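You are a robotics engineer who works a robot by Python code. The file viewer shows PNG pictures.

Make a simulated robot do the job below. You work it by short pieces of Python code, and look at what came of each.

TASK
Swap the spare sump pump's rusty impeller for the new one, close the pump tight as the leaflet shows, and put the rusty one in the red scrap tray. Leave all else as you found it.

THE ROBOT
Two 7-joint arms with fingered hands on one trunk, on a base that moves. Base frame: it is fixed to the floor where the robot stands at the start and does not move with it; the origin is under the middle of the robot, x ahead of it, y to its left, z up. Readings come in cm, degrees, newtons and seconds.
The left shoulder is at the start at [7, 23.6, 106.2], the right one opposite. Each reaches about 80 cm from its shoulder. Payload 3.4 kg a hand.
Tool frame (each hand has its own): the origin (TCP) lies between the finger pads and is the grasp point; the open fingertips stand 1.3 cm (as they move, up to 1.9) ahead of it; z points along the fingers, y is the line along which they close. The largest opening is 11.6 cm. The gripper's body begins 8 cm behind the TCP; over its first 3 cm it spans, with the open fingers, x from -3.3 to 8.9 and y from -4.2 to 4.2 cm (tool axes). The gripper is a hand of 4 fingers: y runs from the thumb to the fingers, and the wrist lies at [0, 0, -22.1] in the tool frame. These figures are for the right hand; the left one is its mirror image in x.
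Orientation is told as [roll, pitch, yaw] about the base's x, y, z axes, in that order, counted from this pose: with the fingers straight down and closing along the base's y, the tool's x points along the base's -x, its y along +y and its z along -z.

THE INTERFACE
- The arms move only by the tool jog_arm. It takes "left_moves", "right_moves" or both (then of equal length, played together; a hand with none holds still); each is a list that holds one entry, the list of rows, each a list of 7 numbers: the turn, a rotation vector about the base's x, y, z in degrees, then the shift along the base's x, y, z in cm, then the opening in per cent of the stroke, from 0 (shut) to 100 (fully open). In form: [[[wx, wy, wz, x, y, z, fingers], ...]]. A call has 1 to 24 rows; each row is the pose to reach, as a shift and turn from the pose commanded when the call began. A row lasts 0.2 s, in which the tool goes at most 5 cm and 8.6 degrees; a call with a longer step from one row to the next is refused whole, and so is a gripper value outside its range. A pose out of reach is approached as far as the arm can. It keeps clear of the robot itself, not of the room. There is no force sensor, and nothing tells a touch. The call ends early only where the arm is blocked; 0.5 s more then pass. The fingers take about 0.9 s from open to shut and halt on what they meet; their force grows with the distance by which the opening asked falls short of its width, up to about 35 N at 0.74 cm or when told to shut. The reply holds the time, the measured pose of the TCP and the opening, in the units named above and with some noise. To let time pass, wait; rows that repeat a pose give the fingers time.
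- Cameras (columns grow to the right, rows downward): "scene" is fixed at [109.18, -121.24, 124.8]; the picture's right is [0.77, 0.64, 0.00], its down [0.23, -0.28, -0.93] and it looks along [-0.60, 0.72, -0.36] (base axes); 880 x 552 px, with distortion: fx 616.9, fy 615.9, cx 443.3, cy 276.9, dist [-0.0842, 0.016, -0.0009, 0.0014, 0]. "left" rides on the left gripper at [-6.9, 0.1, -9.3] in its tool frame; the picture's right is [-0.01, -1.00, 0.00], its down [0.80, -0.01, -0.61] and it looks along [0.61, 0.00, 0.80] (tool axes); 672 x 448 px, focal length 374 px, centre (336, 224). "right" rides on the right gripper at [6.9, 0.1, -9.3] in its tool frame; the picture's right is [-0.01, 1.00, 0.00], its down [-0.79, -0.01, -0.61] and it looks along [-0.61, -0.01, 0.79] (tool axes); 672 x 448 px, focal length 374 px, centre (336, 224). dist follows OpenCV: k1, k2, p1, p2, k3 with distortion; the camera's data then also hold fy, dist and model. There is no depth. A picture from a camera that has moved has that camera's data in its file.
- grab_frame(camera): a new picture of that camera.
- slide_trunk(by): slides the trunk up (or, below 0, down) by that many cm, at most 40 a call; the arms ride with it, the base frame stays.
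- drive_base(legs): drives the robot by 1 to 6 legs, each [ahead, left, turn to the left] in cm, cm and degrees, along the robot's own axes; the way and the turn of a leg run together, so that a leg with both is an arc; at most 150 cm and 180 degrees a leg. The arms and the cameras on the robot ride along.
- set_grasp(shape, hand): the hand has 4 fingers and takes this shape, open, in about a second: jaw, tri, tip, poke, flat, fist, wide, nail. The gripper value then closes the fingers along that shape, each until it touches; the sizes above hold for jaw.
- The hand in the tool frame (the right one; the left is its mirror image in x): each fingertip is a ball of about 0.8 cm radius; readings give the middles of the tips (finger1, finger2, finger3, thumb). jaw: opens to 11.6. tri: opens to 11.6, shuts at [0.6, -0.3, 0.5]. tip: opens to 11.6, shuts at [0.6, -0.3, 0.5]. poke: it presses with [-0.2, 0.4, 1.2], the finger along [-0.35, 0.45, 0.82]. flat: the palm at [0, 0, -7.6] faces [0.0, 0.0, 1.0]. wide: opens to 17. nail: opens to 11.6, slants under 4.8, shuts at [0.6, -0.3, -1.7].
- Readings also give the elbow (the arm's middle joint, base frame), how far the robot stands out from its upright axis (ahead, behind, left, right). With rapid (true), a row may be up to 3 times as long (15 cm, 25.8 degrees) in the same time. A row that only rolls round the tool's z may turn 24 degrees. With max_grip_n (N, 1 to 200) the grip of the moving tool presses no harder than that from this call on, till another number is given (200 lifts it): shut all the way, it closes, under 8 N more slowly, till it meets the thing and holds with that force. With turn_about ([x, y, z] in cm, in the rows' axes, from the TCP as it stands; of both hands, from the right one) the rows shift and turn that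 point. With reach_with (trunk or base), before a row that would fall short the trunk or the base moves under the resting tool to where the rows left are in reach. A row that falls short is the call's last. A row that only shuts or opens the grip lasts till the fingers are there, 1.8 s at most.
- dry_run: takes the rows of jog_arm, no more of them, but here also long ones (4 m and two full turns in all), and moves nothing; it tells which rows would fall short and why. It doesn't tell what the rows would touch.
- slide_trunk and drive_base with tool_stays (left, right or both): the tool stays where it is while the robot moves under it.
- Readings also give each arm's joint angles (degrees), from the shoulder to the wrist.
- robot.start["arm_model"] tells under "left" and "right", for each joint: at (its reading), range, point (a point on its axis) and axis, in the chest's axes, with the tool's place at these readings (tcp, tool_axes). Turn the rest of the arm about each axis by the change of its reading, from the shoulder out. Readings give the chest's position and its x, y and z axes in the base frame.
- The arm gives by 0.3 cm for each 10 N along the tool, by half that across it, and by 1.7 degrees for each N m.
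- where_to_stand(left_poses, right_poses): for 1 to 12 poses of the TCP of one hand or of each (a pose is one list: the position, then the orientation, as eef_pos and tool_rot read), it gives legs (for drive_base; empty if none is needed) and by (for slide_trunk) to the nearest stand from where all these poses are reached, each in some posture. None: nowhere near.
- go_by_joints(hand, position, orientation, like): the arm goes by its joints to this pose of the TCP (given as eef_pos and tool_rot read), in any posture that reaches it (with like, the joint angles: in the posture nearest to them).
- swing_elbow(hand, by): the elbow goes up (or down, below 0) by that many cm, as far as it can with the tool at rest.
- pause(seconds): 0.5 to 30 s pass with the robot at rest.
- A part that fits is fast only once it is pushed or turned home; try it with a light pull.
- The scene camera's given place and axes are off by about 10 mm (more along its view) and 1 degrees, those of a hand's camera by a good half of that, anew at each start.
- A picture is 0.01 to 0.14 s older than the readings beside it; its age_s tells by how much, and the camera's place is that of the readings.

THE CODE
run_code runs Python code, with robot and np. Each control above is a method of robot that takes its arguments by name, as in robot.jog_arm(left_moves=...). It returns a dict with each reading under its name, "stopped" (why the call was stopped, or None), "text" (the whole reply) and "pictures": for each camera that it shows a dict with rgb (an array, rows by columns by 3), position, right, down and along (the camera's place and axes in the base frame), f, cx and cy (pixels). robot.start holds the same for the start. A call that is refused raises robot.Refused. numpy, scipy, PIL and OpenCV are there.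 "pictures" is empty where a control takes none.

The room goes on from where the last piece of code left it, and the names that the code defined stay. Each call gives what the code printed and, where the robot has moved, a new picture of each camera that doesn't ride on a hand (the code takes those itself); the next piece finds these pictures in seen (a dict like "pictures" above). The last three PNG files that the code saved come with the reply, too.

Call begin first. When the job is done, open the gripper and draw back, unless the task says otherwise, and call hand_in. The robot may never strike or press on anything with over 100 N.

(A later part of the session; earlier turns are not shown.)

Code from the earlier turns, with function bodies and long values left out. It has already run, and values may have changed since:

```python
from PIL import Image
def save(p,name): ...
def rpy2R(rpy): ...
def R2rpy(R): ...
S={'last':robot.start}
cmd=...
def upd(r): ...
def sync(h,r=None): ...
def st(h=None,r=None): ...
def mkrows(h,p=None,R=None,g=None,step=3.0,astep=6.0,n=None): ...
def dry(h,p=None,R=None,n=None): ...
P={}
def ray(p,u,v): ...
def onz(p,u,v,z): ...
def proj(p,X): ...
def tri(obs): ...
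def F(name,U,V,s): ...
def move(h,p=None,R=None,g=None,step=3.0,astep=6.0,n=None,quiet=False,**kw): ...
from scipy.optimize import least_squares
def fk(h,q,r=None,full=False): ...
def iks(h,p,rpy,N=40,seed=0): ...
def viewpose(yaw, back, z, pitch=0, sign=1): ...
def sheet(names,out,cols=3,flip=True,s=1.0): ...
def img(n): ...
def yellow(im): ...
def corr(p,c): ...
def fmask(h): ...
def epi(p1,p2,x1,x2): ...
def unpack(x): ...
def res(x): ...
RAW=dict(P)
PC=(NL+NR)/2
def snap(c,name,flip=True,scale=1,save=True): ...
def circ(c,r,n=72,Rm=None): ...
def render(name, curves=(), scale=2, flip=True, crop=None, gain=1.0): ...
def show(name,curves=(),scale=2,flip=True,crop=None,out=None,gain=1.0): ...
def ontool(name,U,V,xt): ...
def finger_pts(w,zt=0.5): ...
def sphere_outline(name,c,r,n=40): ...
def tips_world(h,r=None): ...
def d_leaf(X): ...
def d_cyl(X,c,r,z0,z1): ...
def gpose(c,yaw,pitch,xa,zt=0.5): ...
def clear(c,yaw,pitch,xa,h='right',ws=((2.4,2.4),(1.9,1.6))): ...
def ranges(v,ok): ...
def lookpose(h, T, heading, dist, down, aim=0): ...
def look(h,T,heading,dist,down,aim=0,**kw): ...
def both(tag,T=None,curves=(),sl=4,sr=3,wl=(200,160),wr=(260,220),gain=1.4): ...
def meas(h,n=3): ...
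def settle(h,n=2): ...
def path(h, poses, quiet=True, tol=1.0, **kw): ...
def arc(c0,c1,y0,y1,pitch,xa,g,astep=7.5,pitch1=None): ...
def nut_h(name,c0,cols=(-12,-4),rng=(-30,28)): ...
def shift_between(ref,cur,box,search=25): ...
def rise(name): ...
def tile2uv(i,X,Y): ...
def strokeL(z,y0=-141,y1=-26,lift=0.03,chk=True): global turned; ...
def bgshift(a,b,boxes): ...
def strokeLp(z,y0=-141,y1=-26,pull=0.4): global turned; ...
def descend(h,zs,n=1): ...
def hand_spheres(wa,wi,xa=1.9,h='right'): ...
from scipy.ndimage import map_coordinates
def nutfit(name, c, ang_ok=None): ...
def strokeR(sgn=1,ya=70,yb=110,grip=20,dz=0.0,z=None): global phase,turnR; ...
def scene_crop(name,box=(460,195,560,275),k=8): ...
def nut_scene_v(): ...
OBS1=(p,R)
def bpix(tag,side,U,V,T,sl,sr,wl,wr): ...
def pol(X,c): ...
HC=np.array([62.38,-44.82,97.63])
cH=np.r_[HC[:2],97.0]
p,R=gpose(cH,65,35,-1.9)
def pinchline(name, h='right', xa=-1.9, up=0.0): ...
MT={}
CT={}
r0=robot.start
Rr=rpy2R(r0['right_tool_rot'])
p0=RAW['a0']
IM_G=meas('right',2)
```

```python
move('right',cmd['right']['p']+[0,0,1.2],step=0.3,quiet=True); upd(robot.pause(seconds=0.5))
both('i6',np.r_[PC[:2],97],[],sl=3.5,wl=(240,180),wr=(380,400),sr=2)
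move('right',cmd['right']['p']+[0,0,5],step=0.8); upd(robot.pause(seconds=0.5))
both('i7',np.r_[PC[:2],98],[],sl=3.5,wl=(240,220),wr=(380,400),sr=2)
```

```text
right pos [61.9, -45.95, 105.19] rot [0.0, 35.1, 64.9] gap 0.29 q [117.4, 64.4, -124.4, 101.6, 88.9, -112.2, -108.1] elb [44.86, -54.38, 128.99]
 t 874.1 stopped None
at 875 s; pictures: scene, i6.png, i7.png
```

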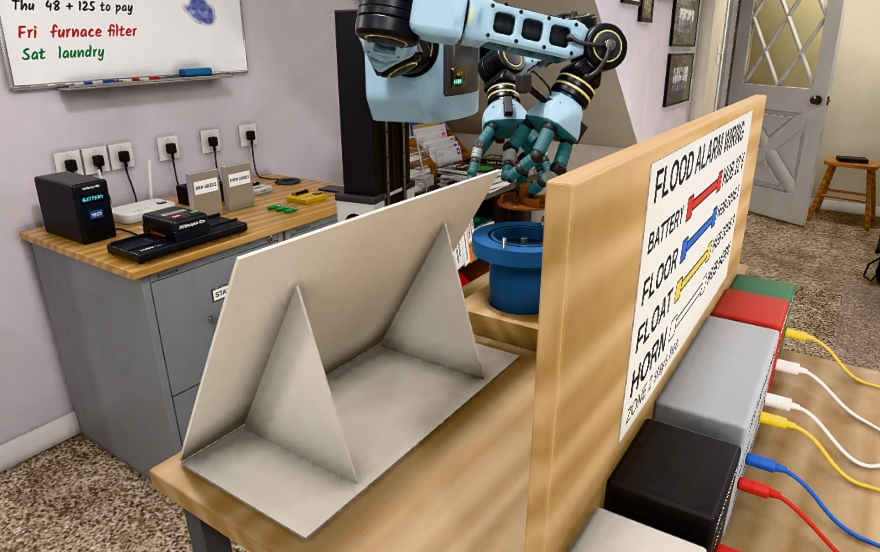

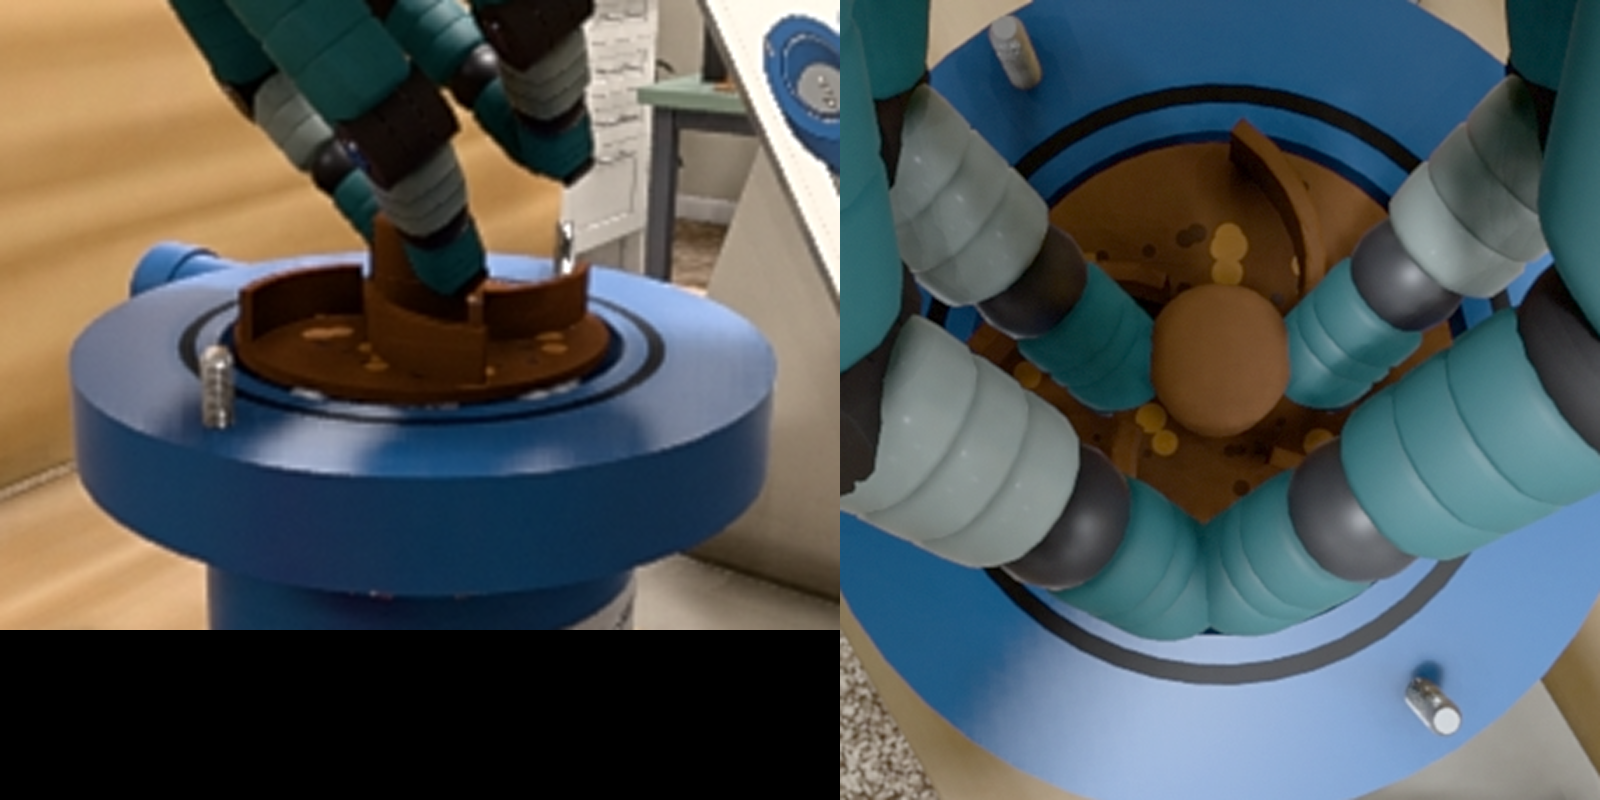

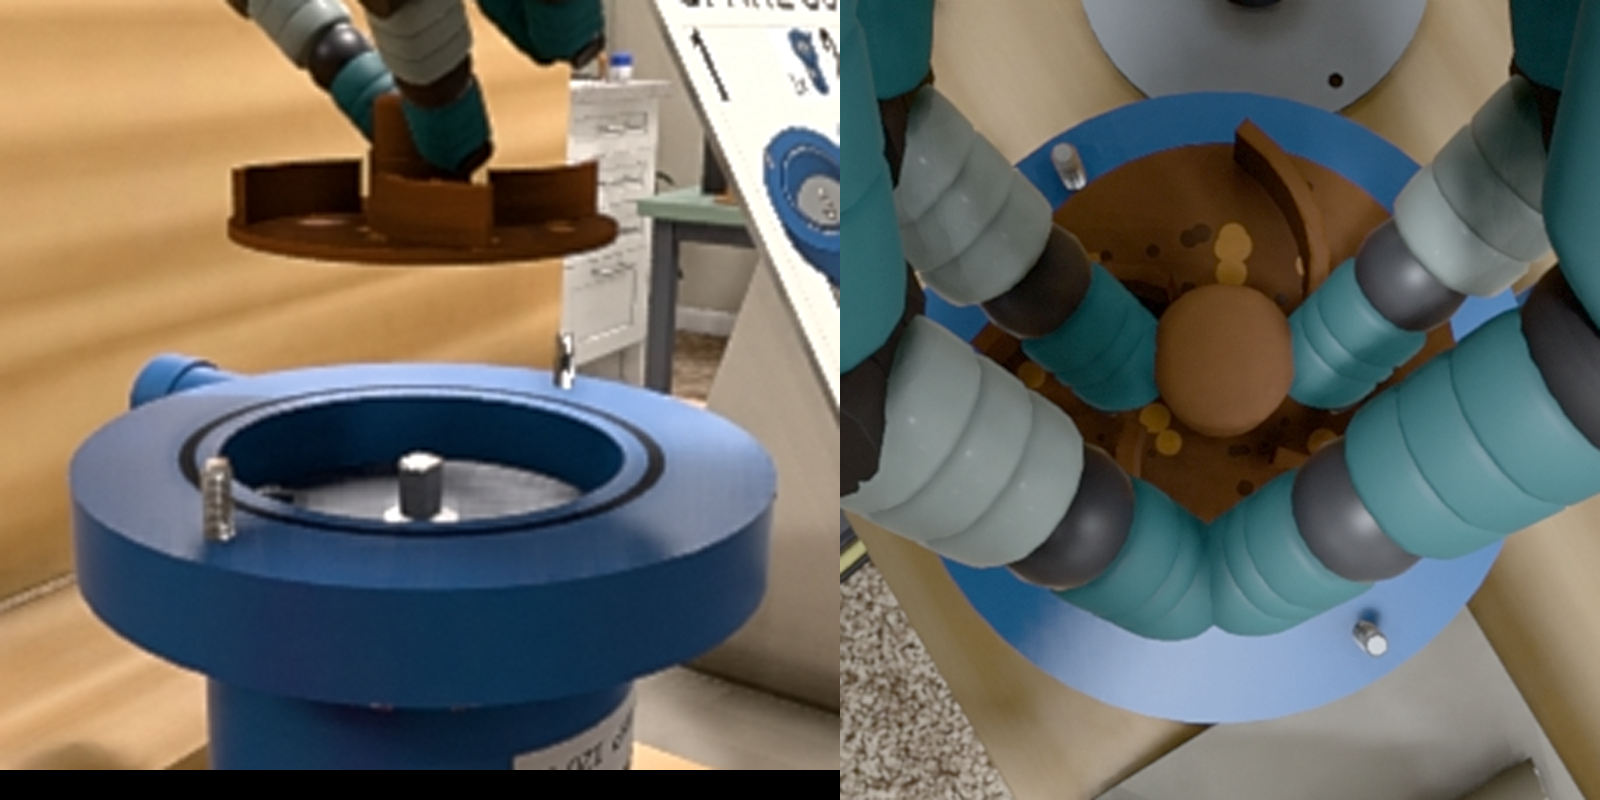

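```python
corners=[onz(*F('v1',U,V,2),84.6) for U,V in [(622,593),(948,547),(1038,872)]]; print(corners)
TC=(corners[0]+corners[2])/2; print(TC)
move('left',[46,-8,108],[0,30,120],quiet=True)
move('left',[46,22,106],[0,20,105])
p,R=gpose([TC[0]+0.5,TC[1],104],65,35,-1.9); move('right',p,R,step=2)
if S['ok']:
    p,R=gpose([TC[0]+0.5,TC[1],86.5],65,35,-1.9); move('right',p,R,step=1.5); settle('right')
snap('right','i8R',save=False); snap('left','i8L',save=False)
Image.fromarray(np.hstack([render('i8L',[],1.3),render('i8R',[],1.3,gain=1.2)])).save('o1.png')
```

```text
[array([58.24, -7.78, 84.6 ]), array([ 60.02, -22.23,  84.6 ]), array([ 47.33, -23.69,  84.6 ])]
[ 52.79 -15.74  84.6 ]
left pos [46.06, 22.13, 106.13] rot [0.1, 20.0, 105.1] gap 11.61 q [95.6, 78.7, -90.1, 115.5, -70.7, 82.3, 36.3] elb [14.8, 38.15, 124.68]
 t 880.0 stopped None
right pos [52.85, -16.73, 105.34] rot [-0.1, 35.2, 65.0] gap 0.29 q [109.8, 17.9, -113.4, 93.8, 119.7, -105.9, -70.8] elb [52.16, -33.89, 131.77]
 t 883.8 stopped None
right pos [52.52, -16.74, 87.91] rot [-0.1, 35.3, 65.0] gap 0.29 q [90.5, 11.1, -123.0, 83.3, 106.5, -90.7, -72.5] elb [53.21, -30.55, 122.47]
 t 886.8 stopped None
settle err [-0.2   0.2  -0.08] [-0.22  0.01  0.06]
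at 889 s; pictures: scene, o1.png
```

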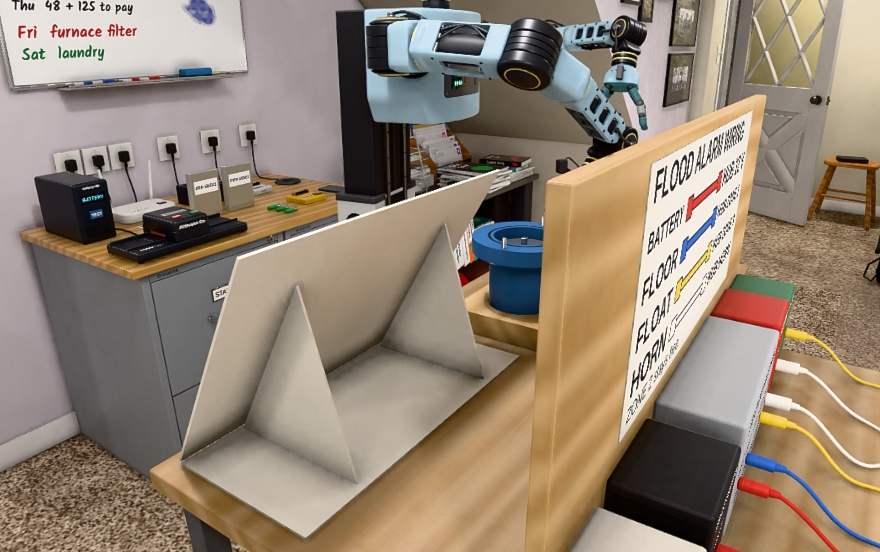

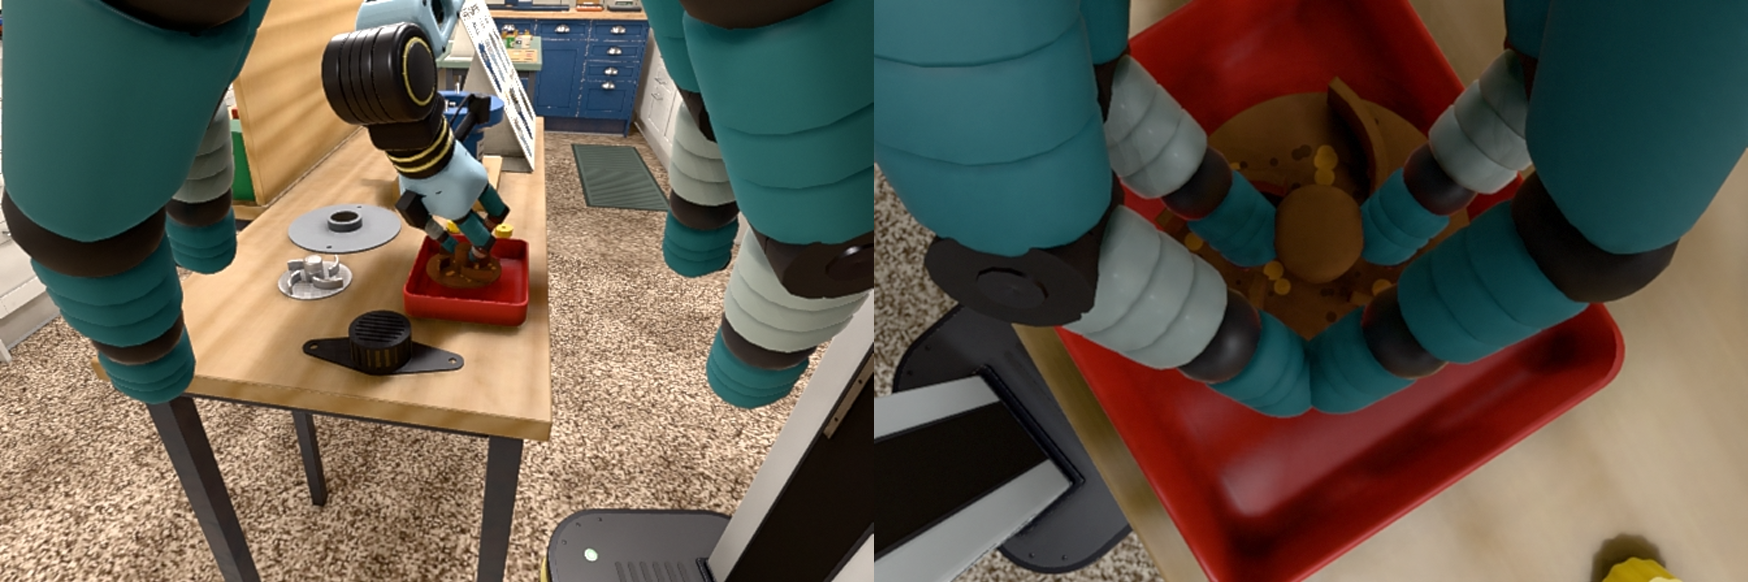

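```python
descend('right',[86.8,86.4,86.2,86.05],1)
move('right',g=28,quiet=True)
move('right',cmd['right']['p']+[0,0,5],step=1.0,quiet=True); snap('right','i9R',save=False)
move('right',cmd['right']['p']+[0,0,15],quiet=True)
p,R=gpose(cH+[0,0,9],65,35,-1.9); move('right',p,R,quiet=True)
p,R=gpose(cH+[0,0,0.8],65,35,-1.9); move('right',p,R,step=1.5); settle('right')
snap('right','s1R',save=False)
show('i9R',[],1.3,out='o1')
show('s1R',[np.r_[HC[:2],96.0]],5,crop=(250,110,430,270),out='o2')
```

```text
cmd z 86.80 err [ 0.1  -0.    0.07] rot [-0.22  0.01 -0.14]
cmd z 86.40 err [ 0.04 -0.08  0.01] rot [-0.22  0.01 -0.14]
cmd z 86.20 err [0.22 0.17 0.02] rot [-0.22  0.01 -0.14]
cmd z 86.05 err [0.22 0.21 0.13] rot [-0.18  0.08 -0.1 ]
right pos [62.06, -46.11, 99.26] rot [0.0, 35.1, 64.9] gap 3.3 q [113.2, 61.9, -130.8, 99.3, 87.5, -102.2, -106.9] elb [45.71, -53.71, 127.81]
 t 903.8 stopped None
settle err [ 0.22 -0.14 -0.03] [-0.13 -0.03 -0.04]
at 905 s; pictures: scene, o1.png, o2.png
```

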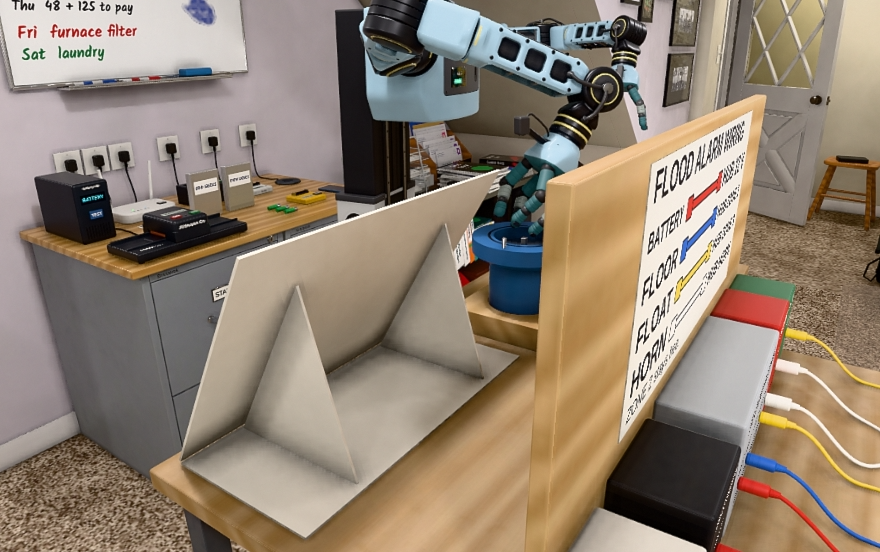

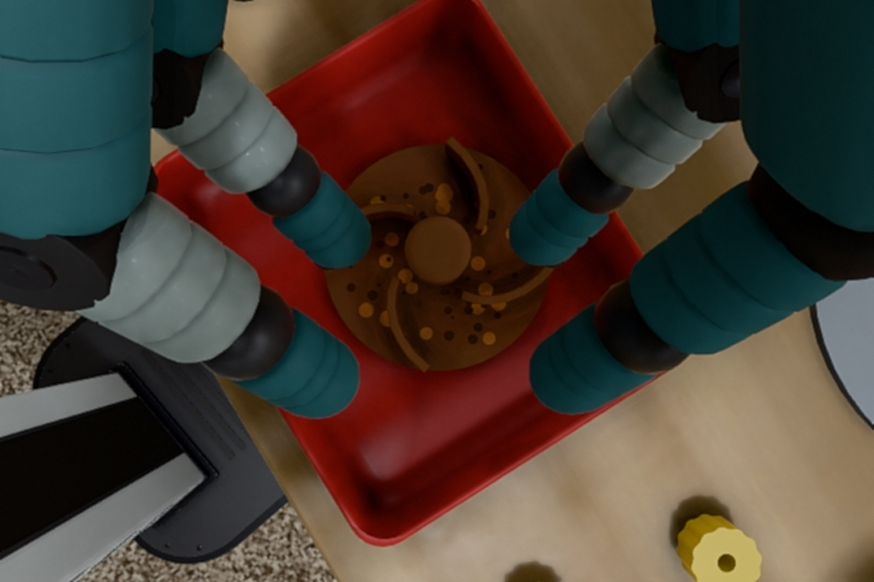

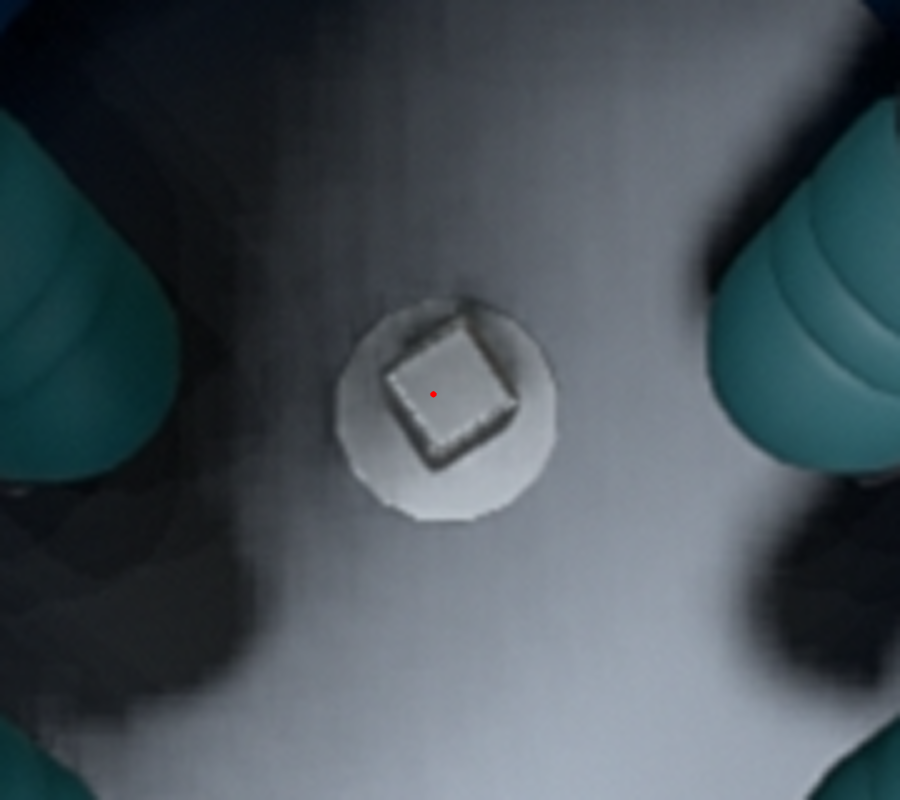

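```python
Sq=np.array([onz(*F('s1R',250+(U+.5)/5,110+(V+.5)/5,1),96.05) for U,V in [(386,378),(461,316),(516,401),(441,453)]])
print(Sq.mean(0),pol(Sq,Sq.mean(0)))
move('right',cmd['right']['p']+[0,0,8],quiet=True)
move('right',[66,-28,108],[0,20,-20],quiet=True)
NC=np.array([70.33,-11.98,85.0]); cN=np.r_[NC[:2],84.38]; YN=-98.6
p,R=gpose(cN+[0,0,14],YN,35,-1.9); move('right',p,R)
p,R=gpose(cN+[0,0,2.5],YN,35,-1.9); move('right',p,R,step=1.5,g=27); settle('right')
snap('right','j1R',save=False)
def vanes(c,rot,dz=-1.33):
    out=[]
    for k in range(4):
        for r_,a in [(4.0,60.6),(1.7,7.5)]:
            t=np.radians(a+rot+90*k); out.append([c[0]+r_*np.cos(t),c[1]+r_*np.sin(t),c[2]+dz])
    return np.array(out)
Image.fromarray(np.hstack([render('j1R',[circ(NC,1.03,30)]+list(vanes(NC,16.4)),3,True,(190,50,490,350),1.0),render('i2R',[circ(HC,1.03,30)]+list(vanes(HC,0)),3,True,(190,50,490,350),1.3)])).save('o1.png')
```

```text
[ 62.51 -44.84  96.05] (array([0.46, 0.51, 0.47, 0.47]), array([ 146.44,   56.26,  -37.91, -124.33]))
right pos [70.61, -10.55, 99.88] rot [-0.1, 34.6, -98.7] gap 3.3 q [108.3, 42.2, -125.1, 91.3, 126.3, -37.6, 51.7] elb [50.53, -45.81, 129.02]
 t 913.4 stopped None
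right pos [70.52, -10.55, 88.36] rot [-0.1, 34.6, -98.7] gap 3.17 q [91.6, 37.7, -124.0, 82.3, 125.7, -28.3, 43.6] elb [52.24, -43.54, 122.86]
 t 915.4 stopped None
settle err [-0.01  0.17 -0.02] [-0.38  0.14 -0.04]
at 917 s; pictures: scene, o1.png
```

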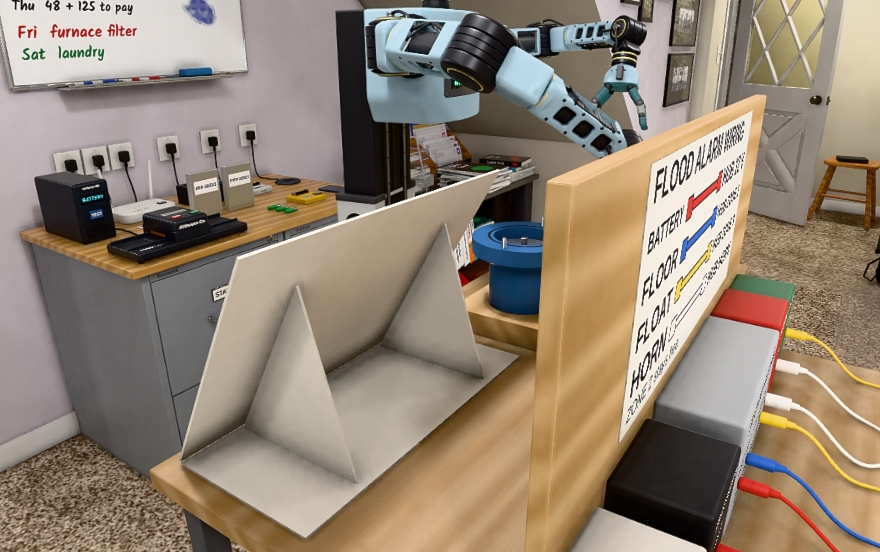

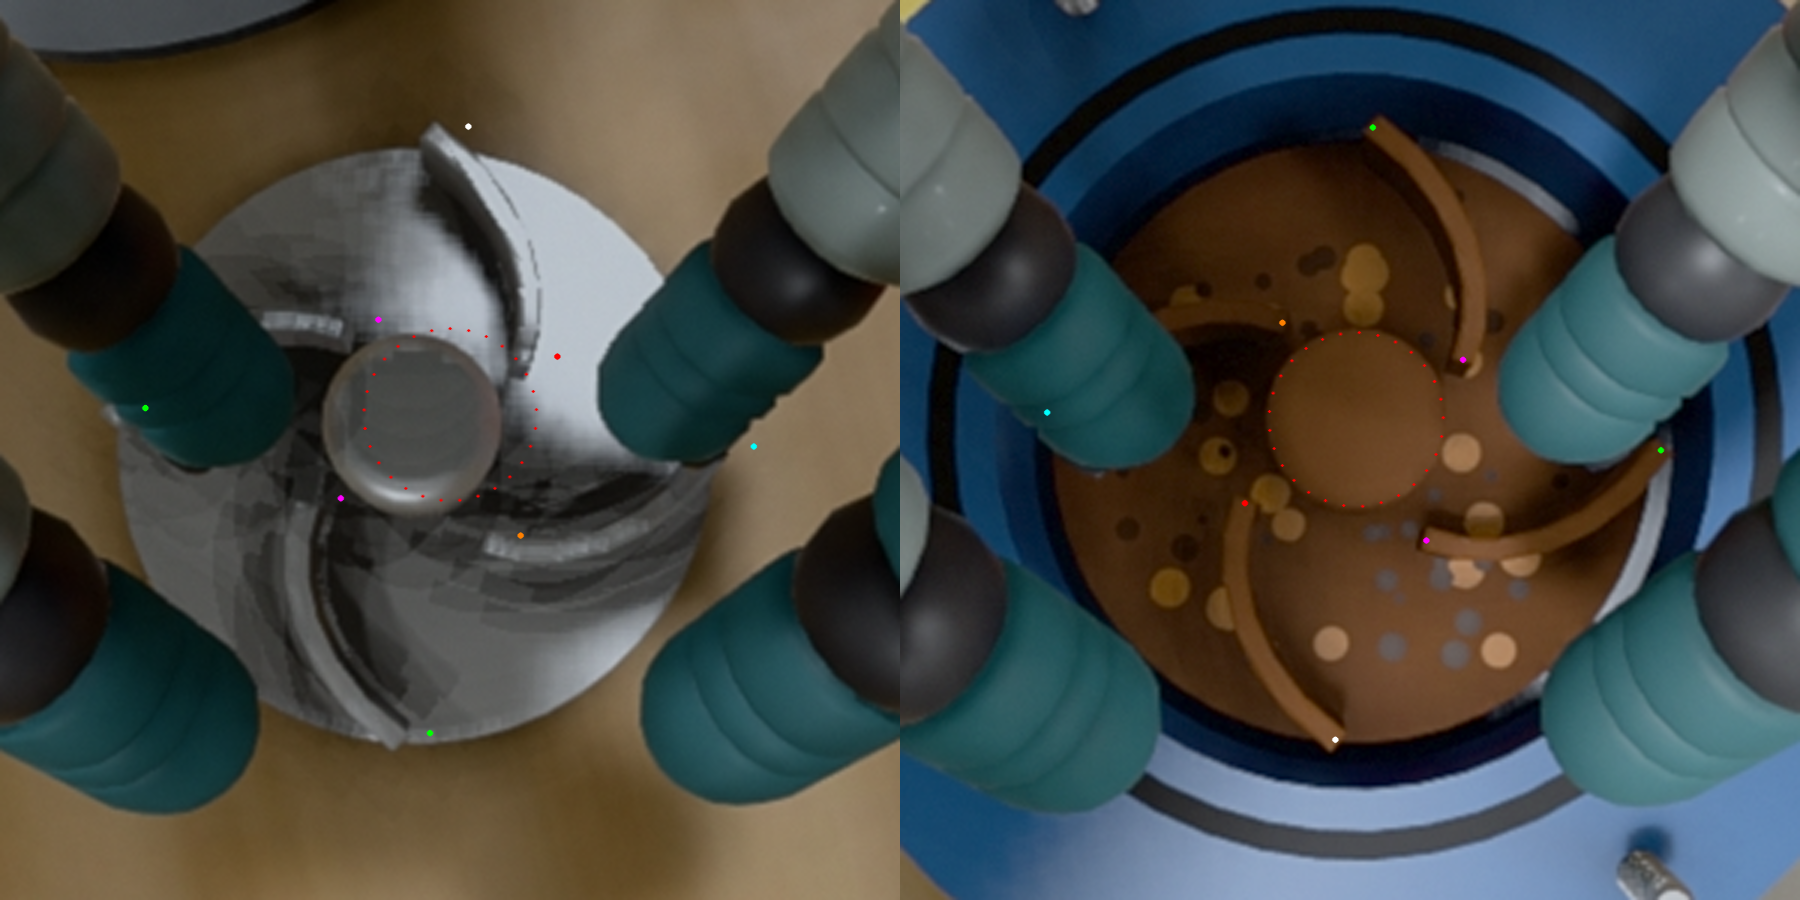

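```python
NC=onz(*F('j1R',190+412.5/3,50+424.5/3,1),85.0); print(NC)
cN=np.r_[NC[:2],84.38]
p,R=gpose(cN+[0,0,2.0],YN,35,-1.9); move('right',p,R,quiet=True)
p,R=gpose(cN,YN,35,-1.9); move('right',p,R,step=0.6); upd(robot.pause(seconds=0.5))
snap('right','j2R',save=False)
Image.fromarray(np.hstack([render(n,[pinchline(n,up=0.63),pinchline(n,up=0.63)[12]],3.5,True,(220,50,460,290),g_) for n,g_ in [('j2R',1),('i3R',1.3)]])).save('o1.png')
```

```text
[ 70.79 -11.94  85.  ]
right pos [71.02, -10.79, 85.79] rot [0.3, 34.9, -98.6] gap 3.17 q [86.4, 36.7, -121.5, 78.0, 126.2, -27.7, 39.8] elb [51.81, -42.82, 120.47]
 t 918.9 stopped None
at 919 s; pictures: scene, o1.png
```

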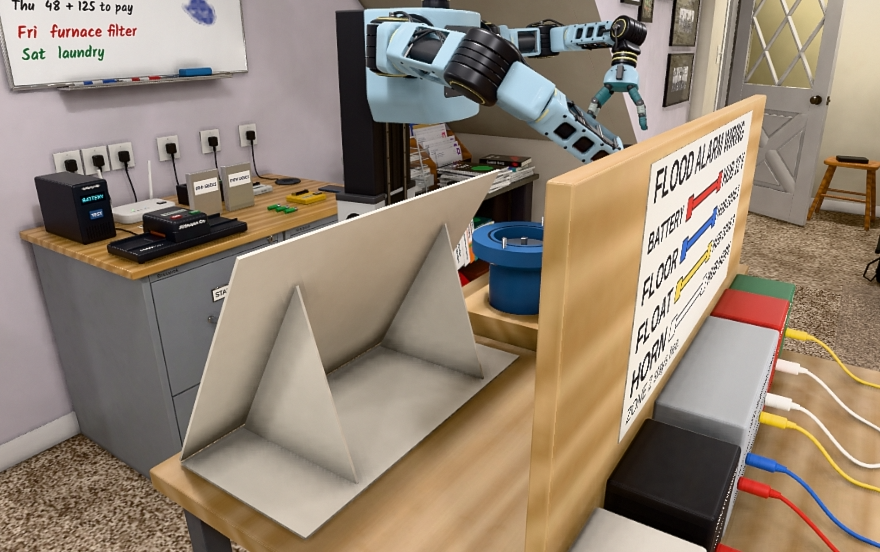

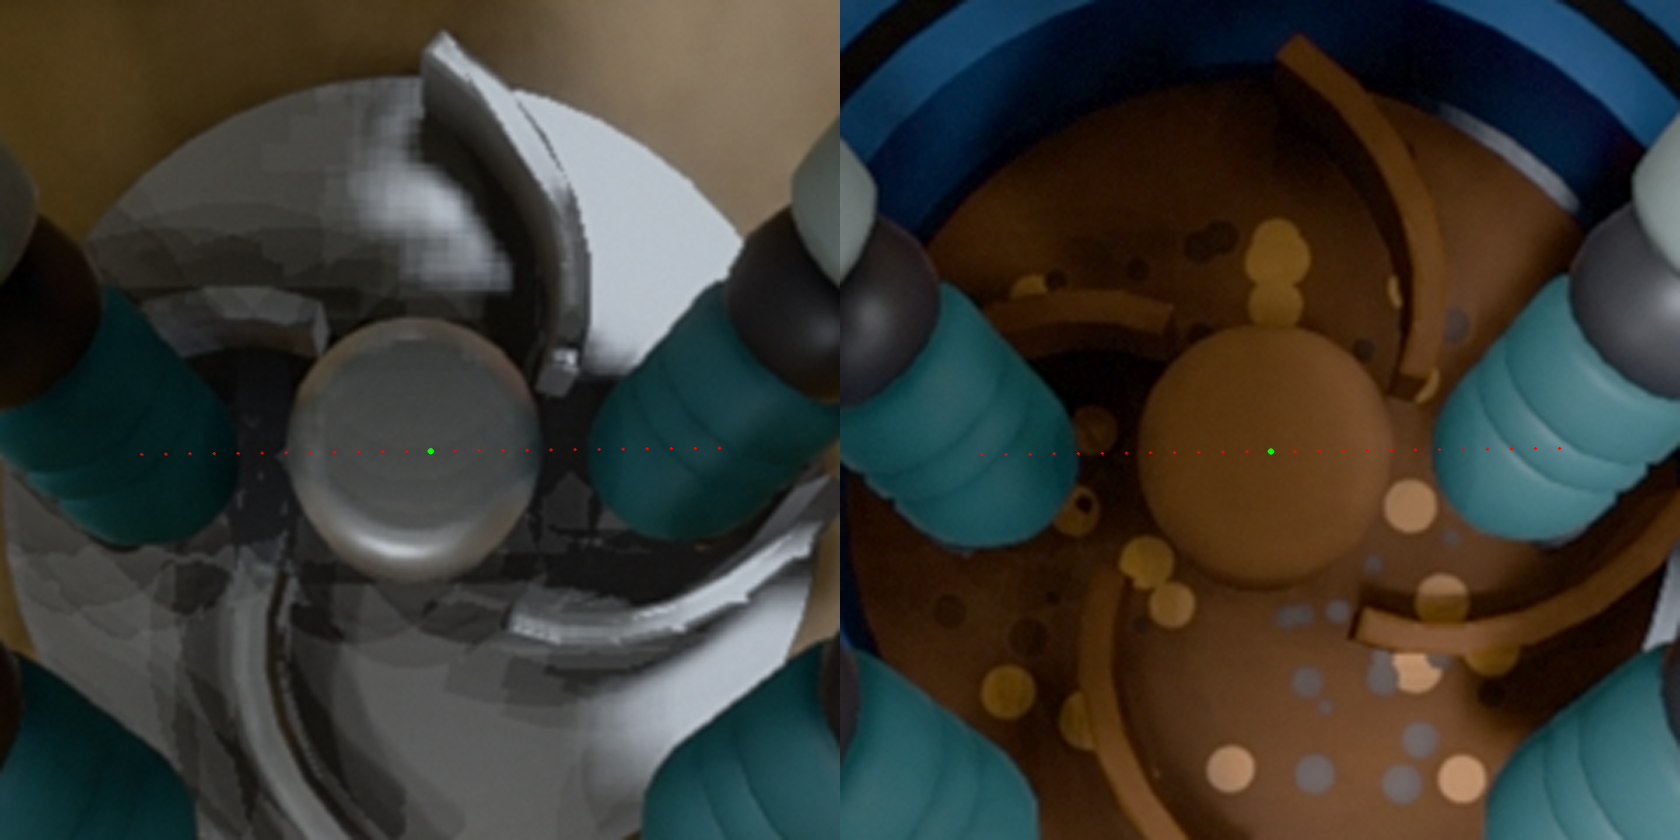

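```python
move('right',g=0,max_grip_n=18,quiet=True); print(S['last']['right_fingertips'])
move('right',cmd['right']['p']+[0,0,2],step=0.4,quiet=True)
move('right',cmd['right']['p']+[-2,-3,20],step=1.5)
snap('right','j3R',save=False)
c_=np.array([62.4,-30,108.])
path('right',arc(np.array([68.8,-15,106.4]),c_,YN,65,35,-1.9,0,astep=5),quiet=False)
snap('right','j4R',save=False)
Image.fromarray(np.hstack([render(n,[],2.5,True,(220,50,460,290),g_) for n,g_ in [('j3R',1),('j4R',1),('i7R',1.3)]])).save('o1.png')
p,R=lookpose('left',c_-[0,0,2.35],290,27,-22); print(p,R2rpy(R)); _=dry('left',p,R)
```

```text
[[1.95, 0.62, 0.4], [-1.92, 1.57, 0.4], [-1.84, -1.58, 0.38], [1.8, -0.42, 0.27]]
right pos [69.1, -13.79, 107.91] rot [0.3, 35.0, -98.6] gap 0.53 q [117.8, 52.2, -120.0, 99.2, 123.7, -49.3, 56.7] elb [47.61, -49.83, 130.48]
 t 926.2 stopped None
right pos [61.97, -31.22, 109.5] rot [0.1, 35.4, 64.9] gap 0.53 q [119.1, 38.6, -121.4, 92.1, 109.3, -113.0, -95.2] elb [50.02, -44.02, 132.93]
 t 933.7 stopped None
[ 57.63 -16.59  99.72] [ -0.   74.6 110. ]
every row is in reach
left fingertips at the last pose, as now bent (base frame): [[51.3, -18.7, 97.9], [51.7, -19.7, 101.6], [64.1, -15.1, 101.6], [63.7, -14.2, 97.9]]
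at 934 s; pictures: scene, o1.png
```

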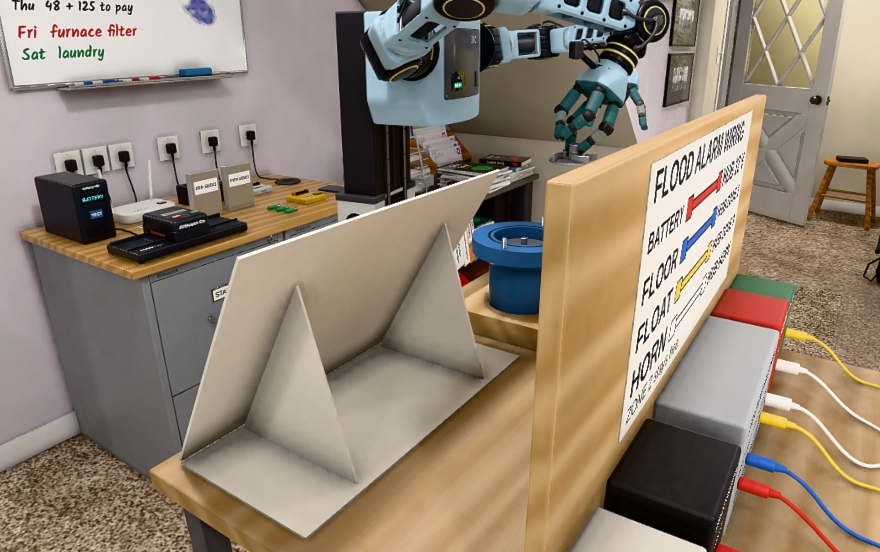

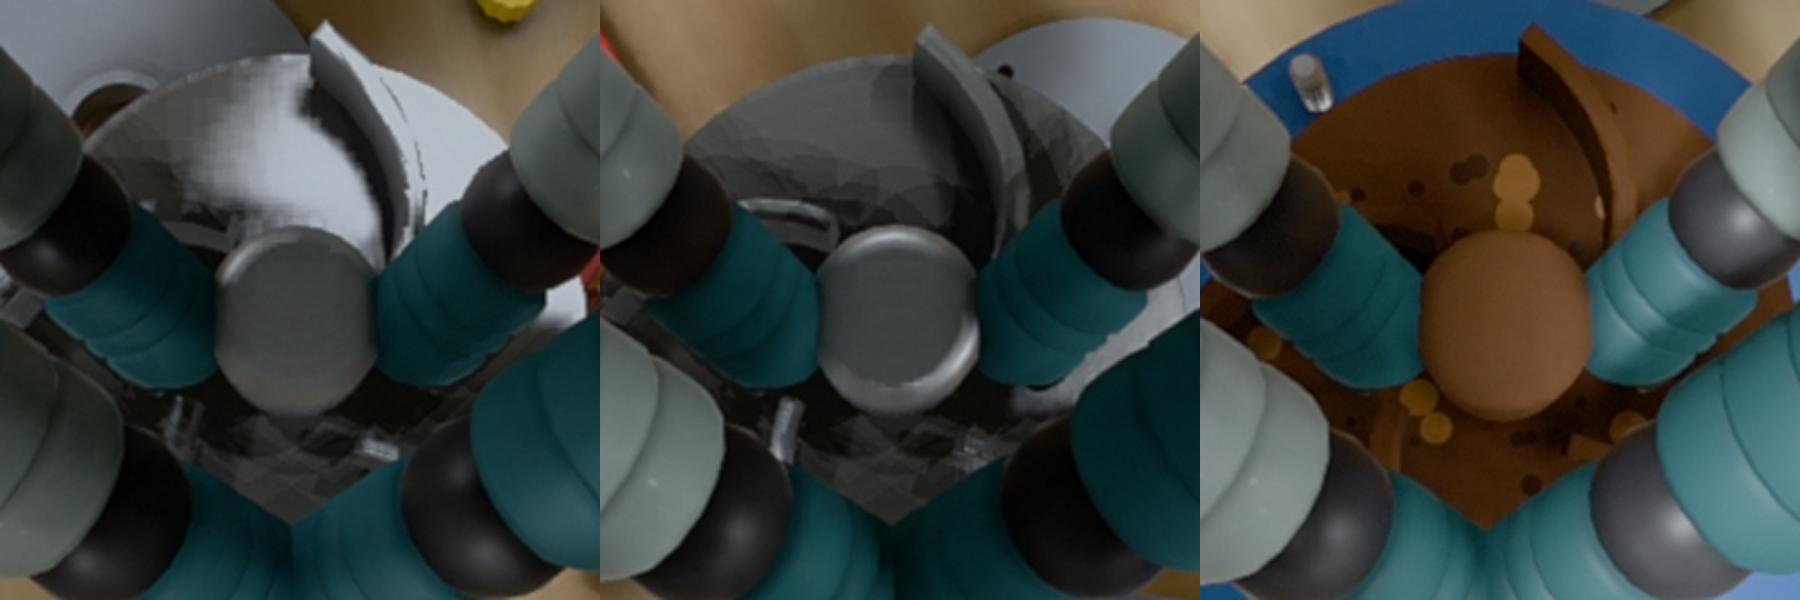

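```python
move('left',p+[-3,10,2],R,quiet=True); move('left',p,R); upd(robot.pause(seconds=0.5))
snap('left','j5L',save=False)
cb=c_-[0,0,2.35]
def square(c,side,az):
    cs=[np.array(c)+side/np.sqrt(2)*np.array([np.cos(np.radians(az+45+90*k)),np.sin(np.radians(az+45+90*k)),0]) for k in range(5)]
    return np.array([cs[k]+(cs[k+1]-cs[k])*t for k in range(4) for t in np.linspace(0,1,4)])
uv=(np.array([672,448])-proj(P['j5L'],cb)).astype(int)
Image.fromarray(np.vstack([render('j5L',cv,9,True,(uv[0]-75,uv[1]-30,uv[0]+75,uv[1]+30),1.3) for cv in ([],[circ(cb,4.25,80),square(cb,0.75,10.1)])])).save('o1.png')
```

```text
left pos [57.49, -16.48, 99.69] rot [0.3, 74.6, 110.3] gap 11.61 q [65.7, 30.4, -94.3, 101.5, -46.4, 11.1, 19.5] elb [32.55, 27.54, 113.19]
 t 938.7 stopped None
at 939 s; pictures: scene, o1.png
```

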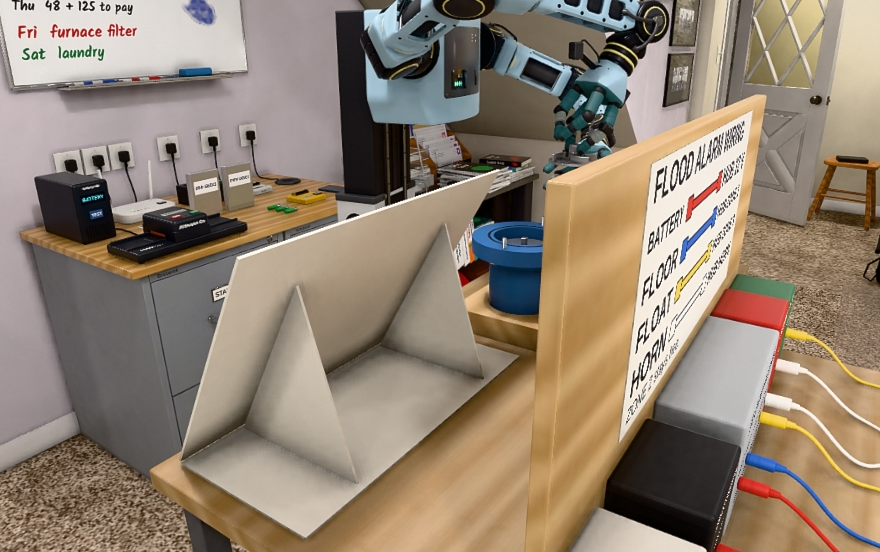

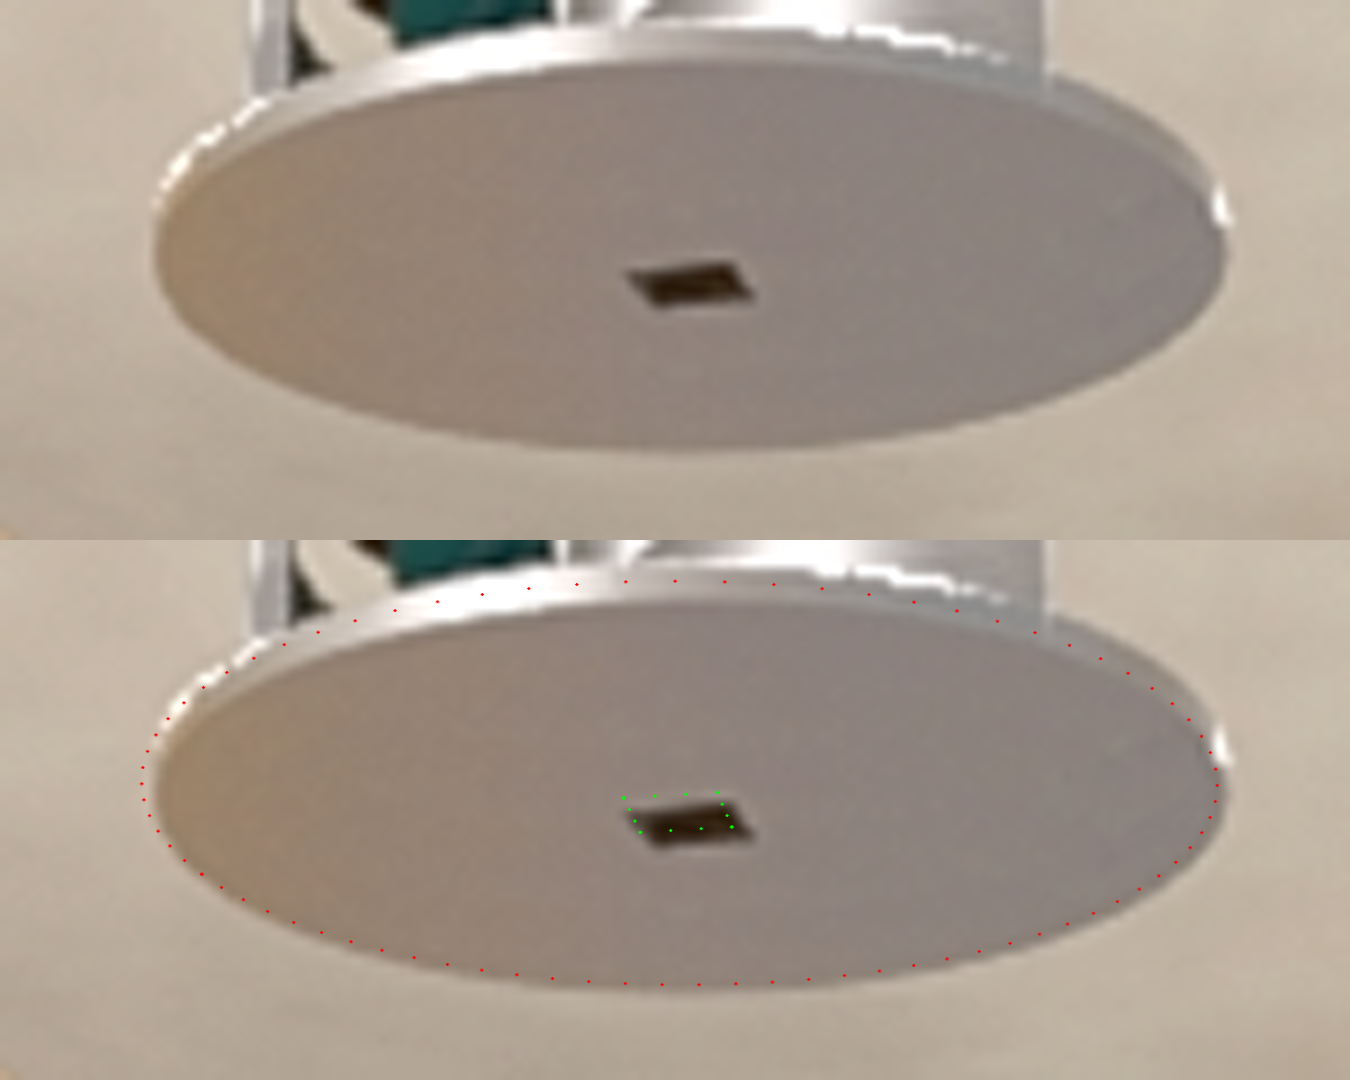

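```python
B=np.array([onz(*F('j5L',uv[0]-75+(U+.5)/9,uv[1]-30+(V+.5)/9,1),cb[2]-0.1) for U,V in [(623,272),(734,261),(758,299),(655,310)]])
rB,aB=pol(B,B.mean(0)); print(B.mean(0),rB,aB%90,(aB%90).mean()-45)
move('left',p+[-6,6,6],[0,45,115],quiet=True)
pp,RR=gpose(cH+[0,0,9],65,35,-1.9); move('right',pp,RR,step=1.5,quiet=True)
move('left',*OBS1,quiet=True)
pp,RR=gpose(cH+[0,0,2.2],65,35,-1.9); move('right',pp,RR,step=1.0); settle('right')
both('j6',np.r_[PC[:2],97],[],sl=3.5,wl=(240,180),wr=(380,400),sr=2)
```

```text
[ 62.3  -30.08 105.55] [0.62 0.62 0.6  0.62] [47.56 50.96 47.92 48.97] 3.8535147585443994
right pos [62.01, -46.24, 100.47] rot [0.2, 35.4, 64.9] gap 0.53 q [117.5, 61.7, -132.6, 100.3, 89.4, -104.3, -107.2] elb [45.39, -53.7, 128.36]
 t 950.9 stopped None
settle err [ 0.02 -0.33 -0.11] [-0.29  0.32 -0.22]
at 952 s; pictures: scene, j6.png
```

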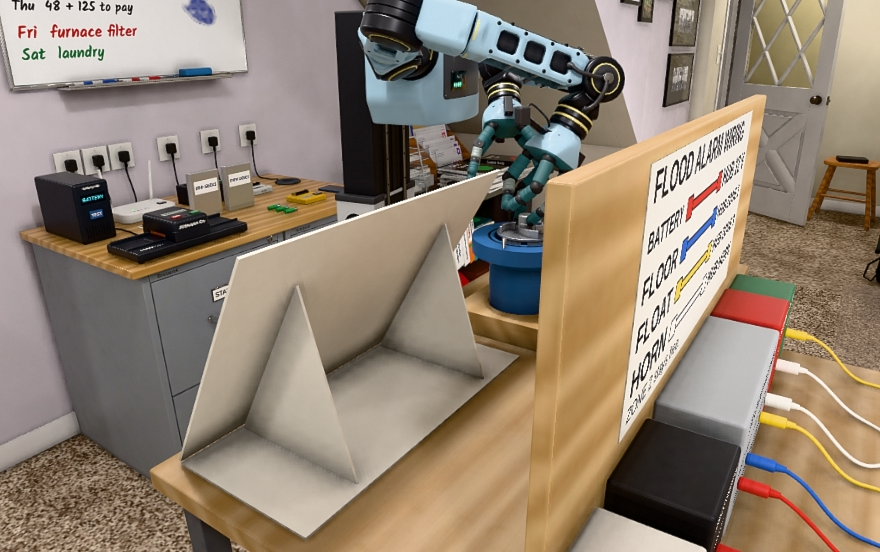

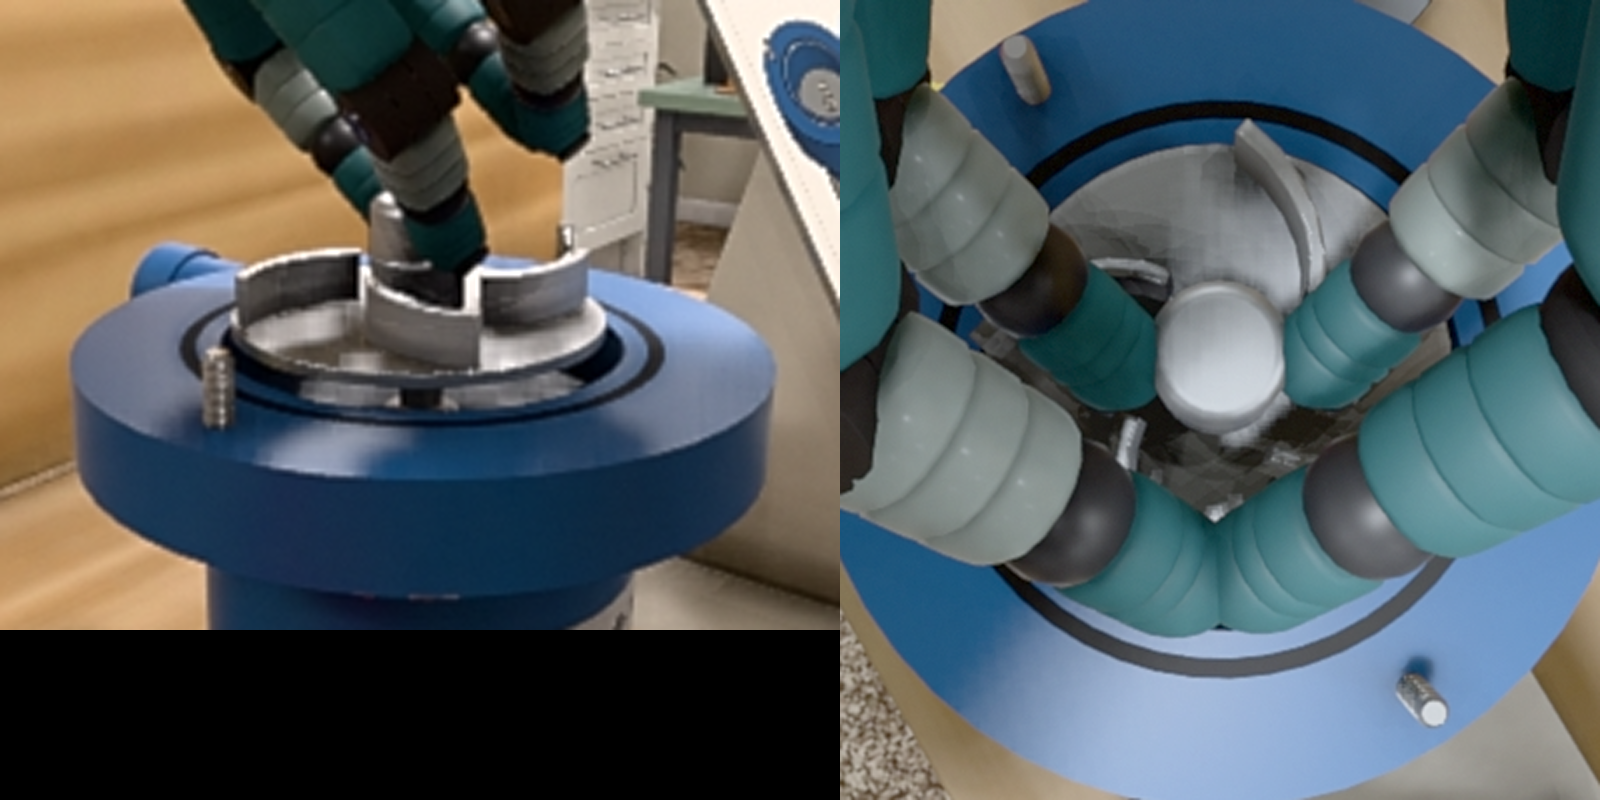

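```python
pp,RR=gpose(cH+[0,0,2.0],70,35,-1.9); move('right',pp,RR,quiet=True); upd(robot.pause(seconds=0.5))
def edgefit(name,c,r,feat,pol_=0,w=0.3,fitr=True,thr=None,angs=None):
    # fit a horizontal circle to the strongest radial edge of feature image
    c=np.array(c,float); th=np.radians(np.arange(0,360,2.) if angs is None else angs)
    for it in range(3):
        rr=r+np.linspace(-w,w,61)
        X=c+np.stack([np.outer(np.cos(th),rr),np.outer(np.sin(th),rr),np.zeros((len(th),len(rr)))],-1)
        uv=proj(P[name],X); v=map_coordinates(feat,[uv[...,1]-0.5,uv[...,0]-0.5],order=1,cval=np.nan)
        g=np.gradient(v,axis=1); g=np.abs(g) if pol_==0 else g*pol_
        g=np.nan_to_num(g); from scipy.ndimage import gaussian_filter1d; g=gaussian_filter1d(g,2,axis=1)
        k=g.argmax(1); m=g.max(1); ok=(m>(np.percentile(m,90)*0.3 if thr is None else thr))&(k>1)&(k<59)
        A_=np.stack([np.ones_like(th)*fitr,np.cos(th),np.sin(th)],1)[ok]; y=rr[k][ok]-r
        s_=least_squares(lambda x:np.r_[A_@x-y,1e-4*x],[0,0,0],loss='cauchy',f_scale=0.02).x
        c[:2]+=s_[1:]; r+=s_[0]*fitr; w=max(0.15,w*0.6)
    return c,r,int((np.abs(A_@s_-y)<0.04).sum())
def blue(n):
    im=img(n).astype(float); return np.clip(im[...,2]-0.5*im[...,0]-0.6*im[...,1],0,None)
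def gray(n): return img(n).astype(float).mean(2)
def pumpc(n): return edgefit(n,np.r_[HC[:2],96.5],5.45,blue(n),1,0.3)
snap('right','j7R',save=False)
for n in ['i2R','i4R','i5R','i6R','j6R','j7R']: print(n,pumpc(n))
pc_=pumpc('j7R')
hb=edgefit('j7R',np.r_[HC[:2],99.5],1.05,gray('j7R'),-1,0.3); print(hb)
show('j7R',[circ(pc_[0],pc_[1],150),circ(hb[0],hb[1],40),circ(np.r_[hb[0][:2],96.95],4.25,100)],3.5,crop=(170,30,510,370),out='o1')
```

```text
i2R (array([ 62.4 , -44.81,  96.5 ]), np.float64(5.474421533557954), 107)
i4R (array([ 62.42, -44.86,  96.5 ]), np.float64(5.519774512109882), 109)
i5R (array([ 62.43, -44.9 ,  96.5 ]), np.float64(5.469461761062284), 104)
i6R (array([ 62.45, -44.88,  96.5 ]), np.float64(5.459225158104149), 102)
j6R (array([ 62.44, -44.89,  96.5 ]), np.float64(5.480128644968146), 100)
j7R (array([ 62.46, -44.86,  96.5 ]), np.float64(5.475568241358264), 102)
(array([ 62.34, -44.68,  99.5 ]), np.float64(1.0111863497137512), 83)
at 954 s; pictures: scene, o1.png
```

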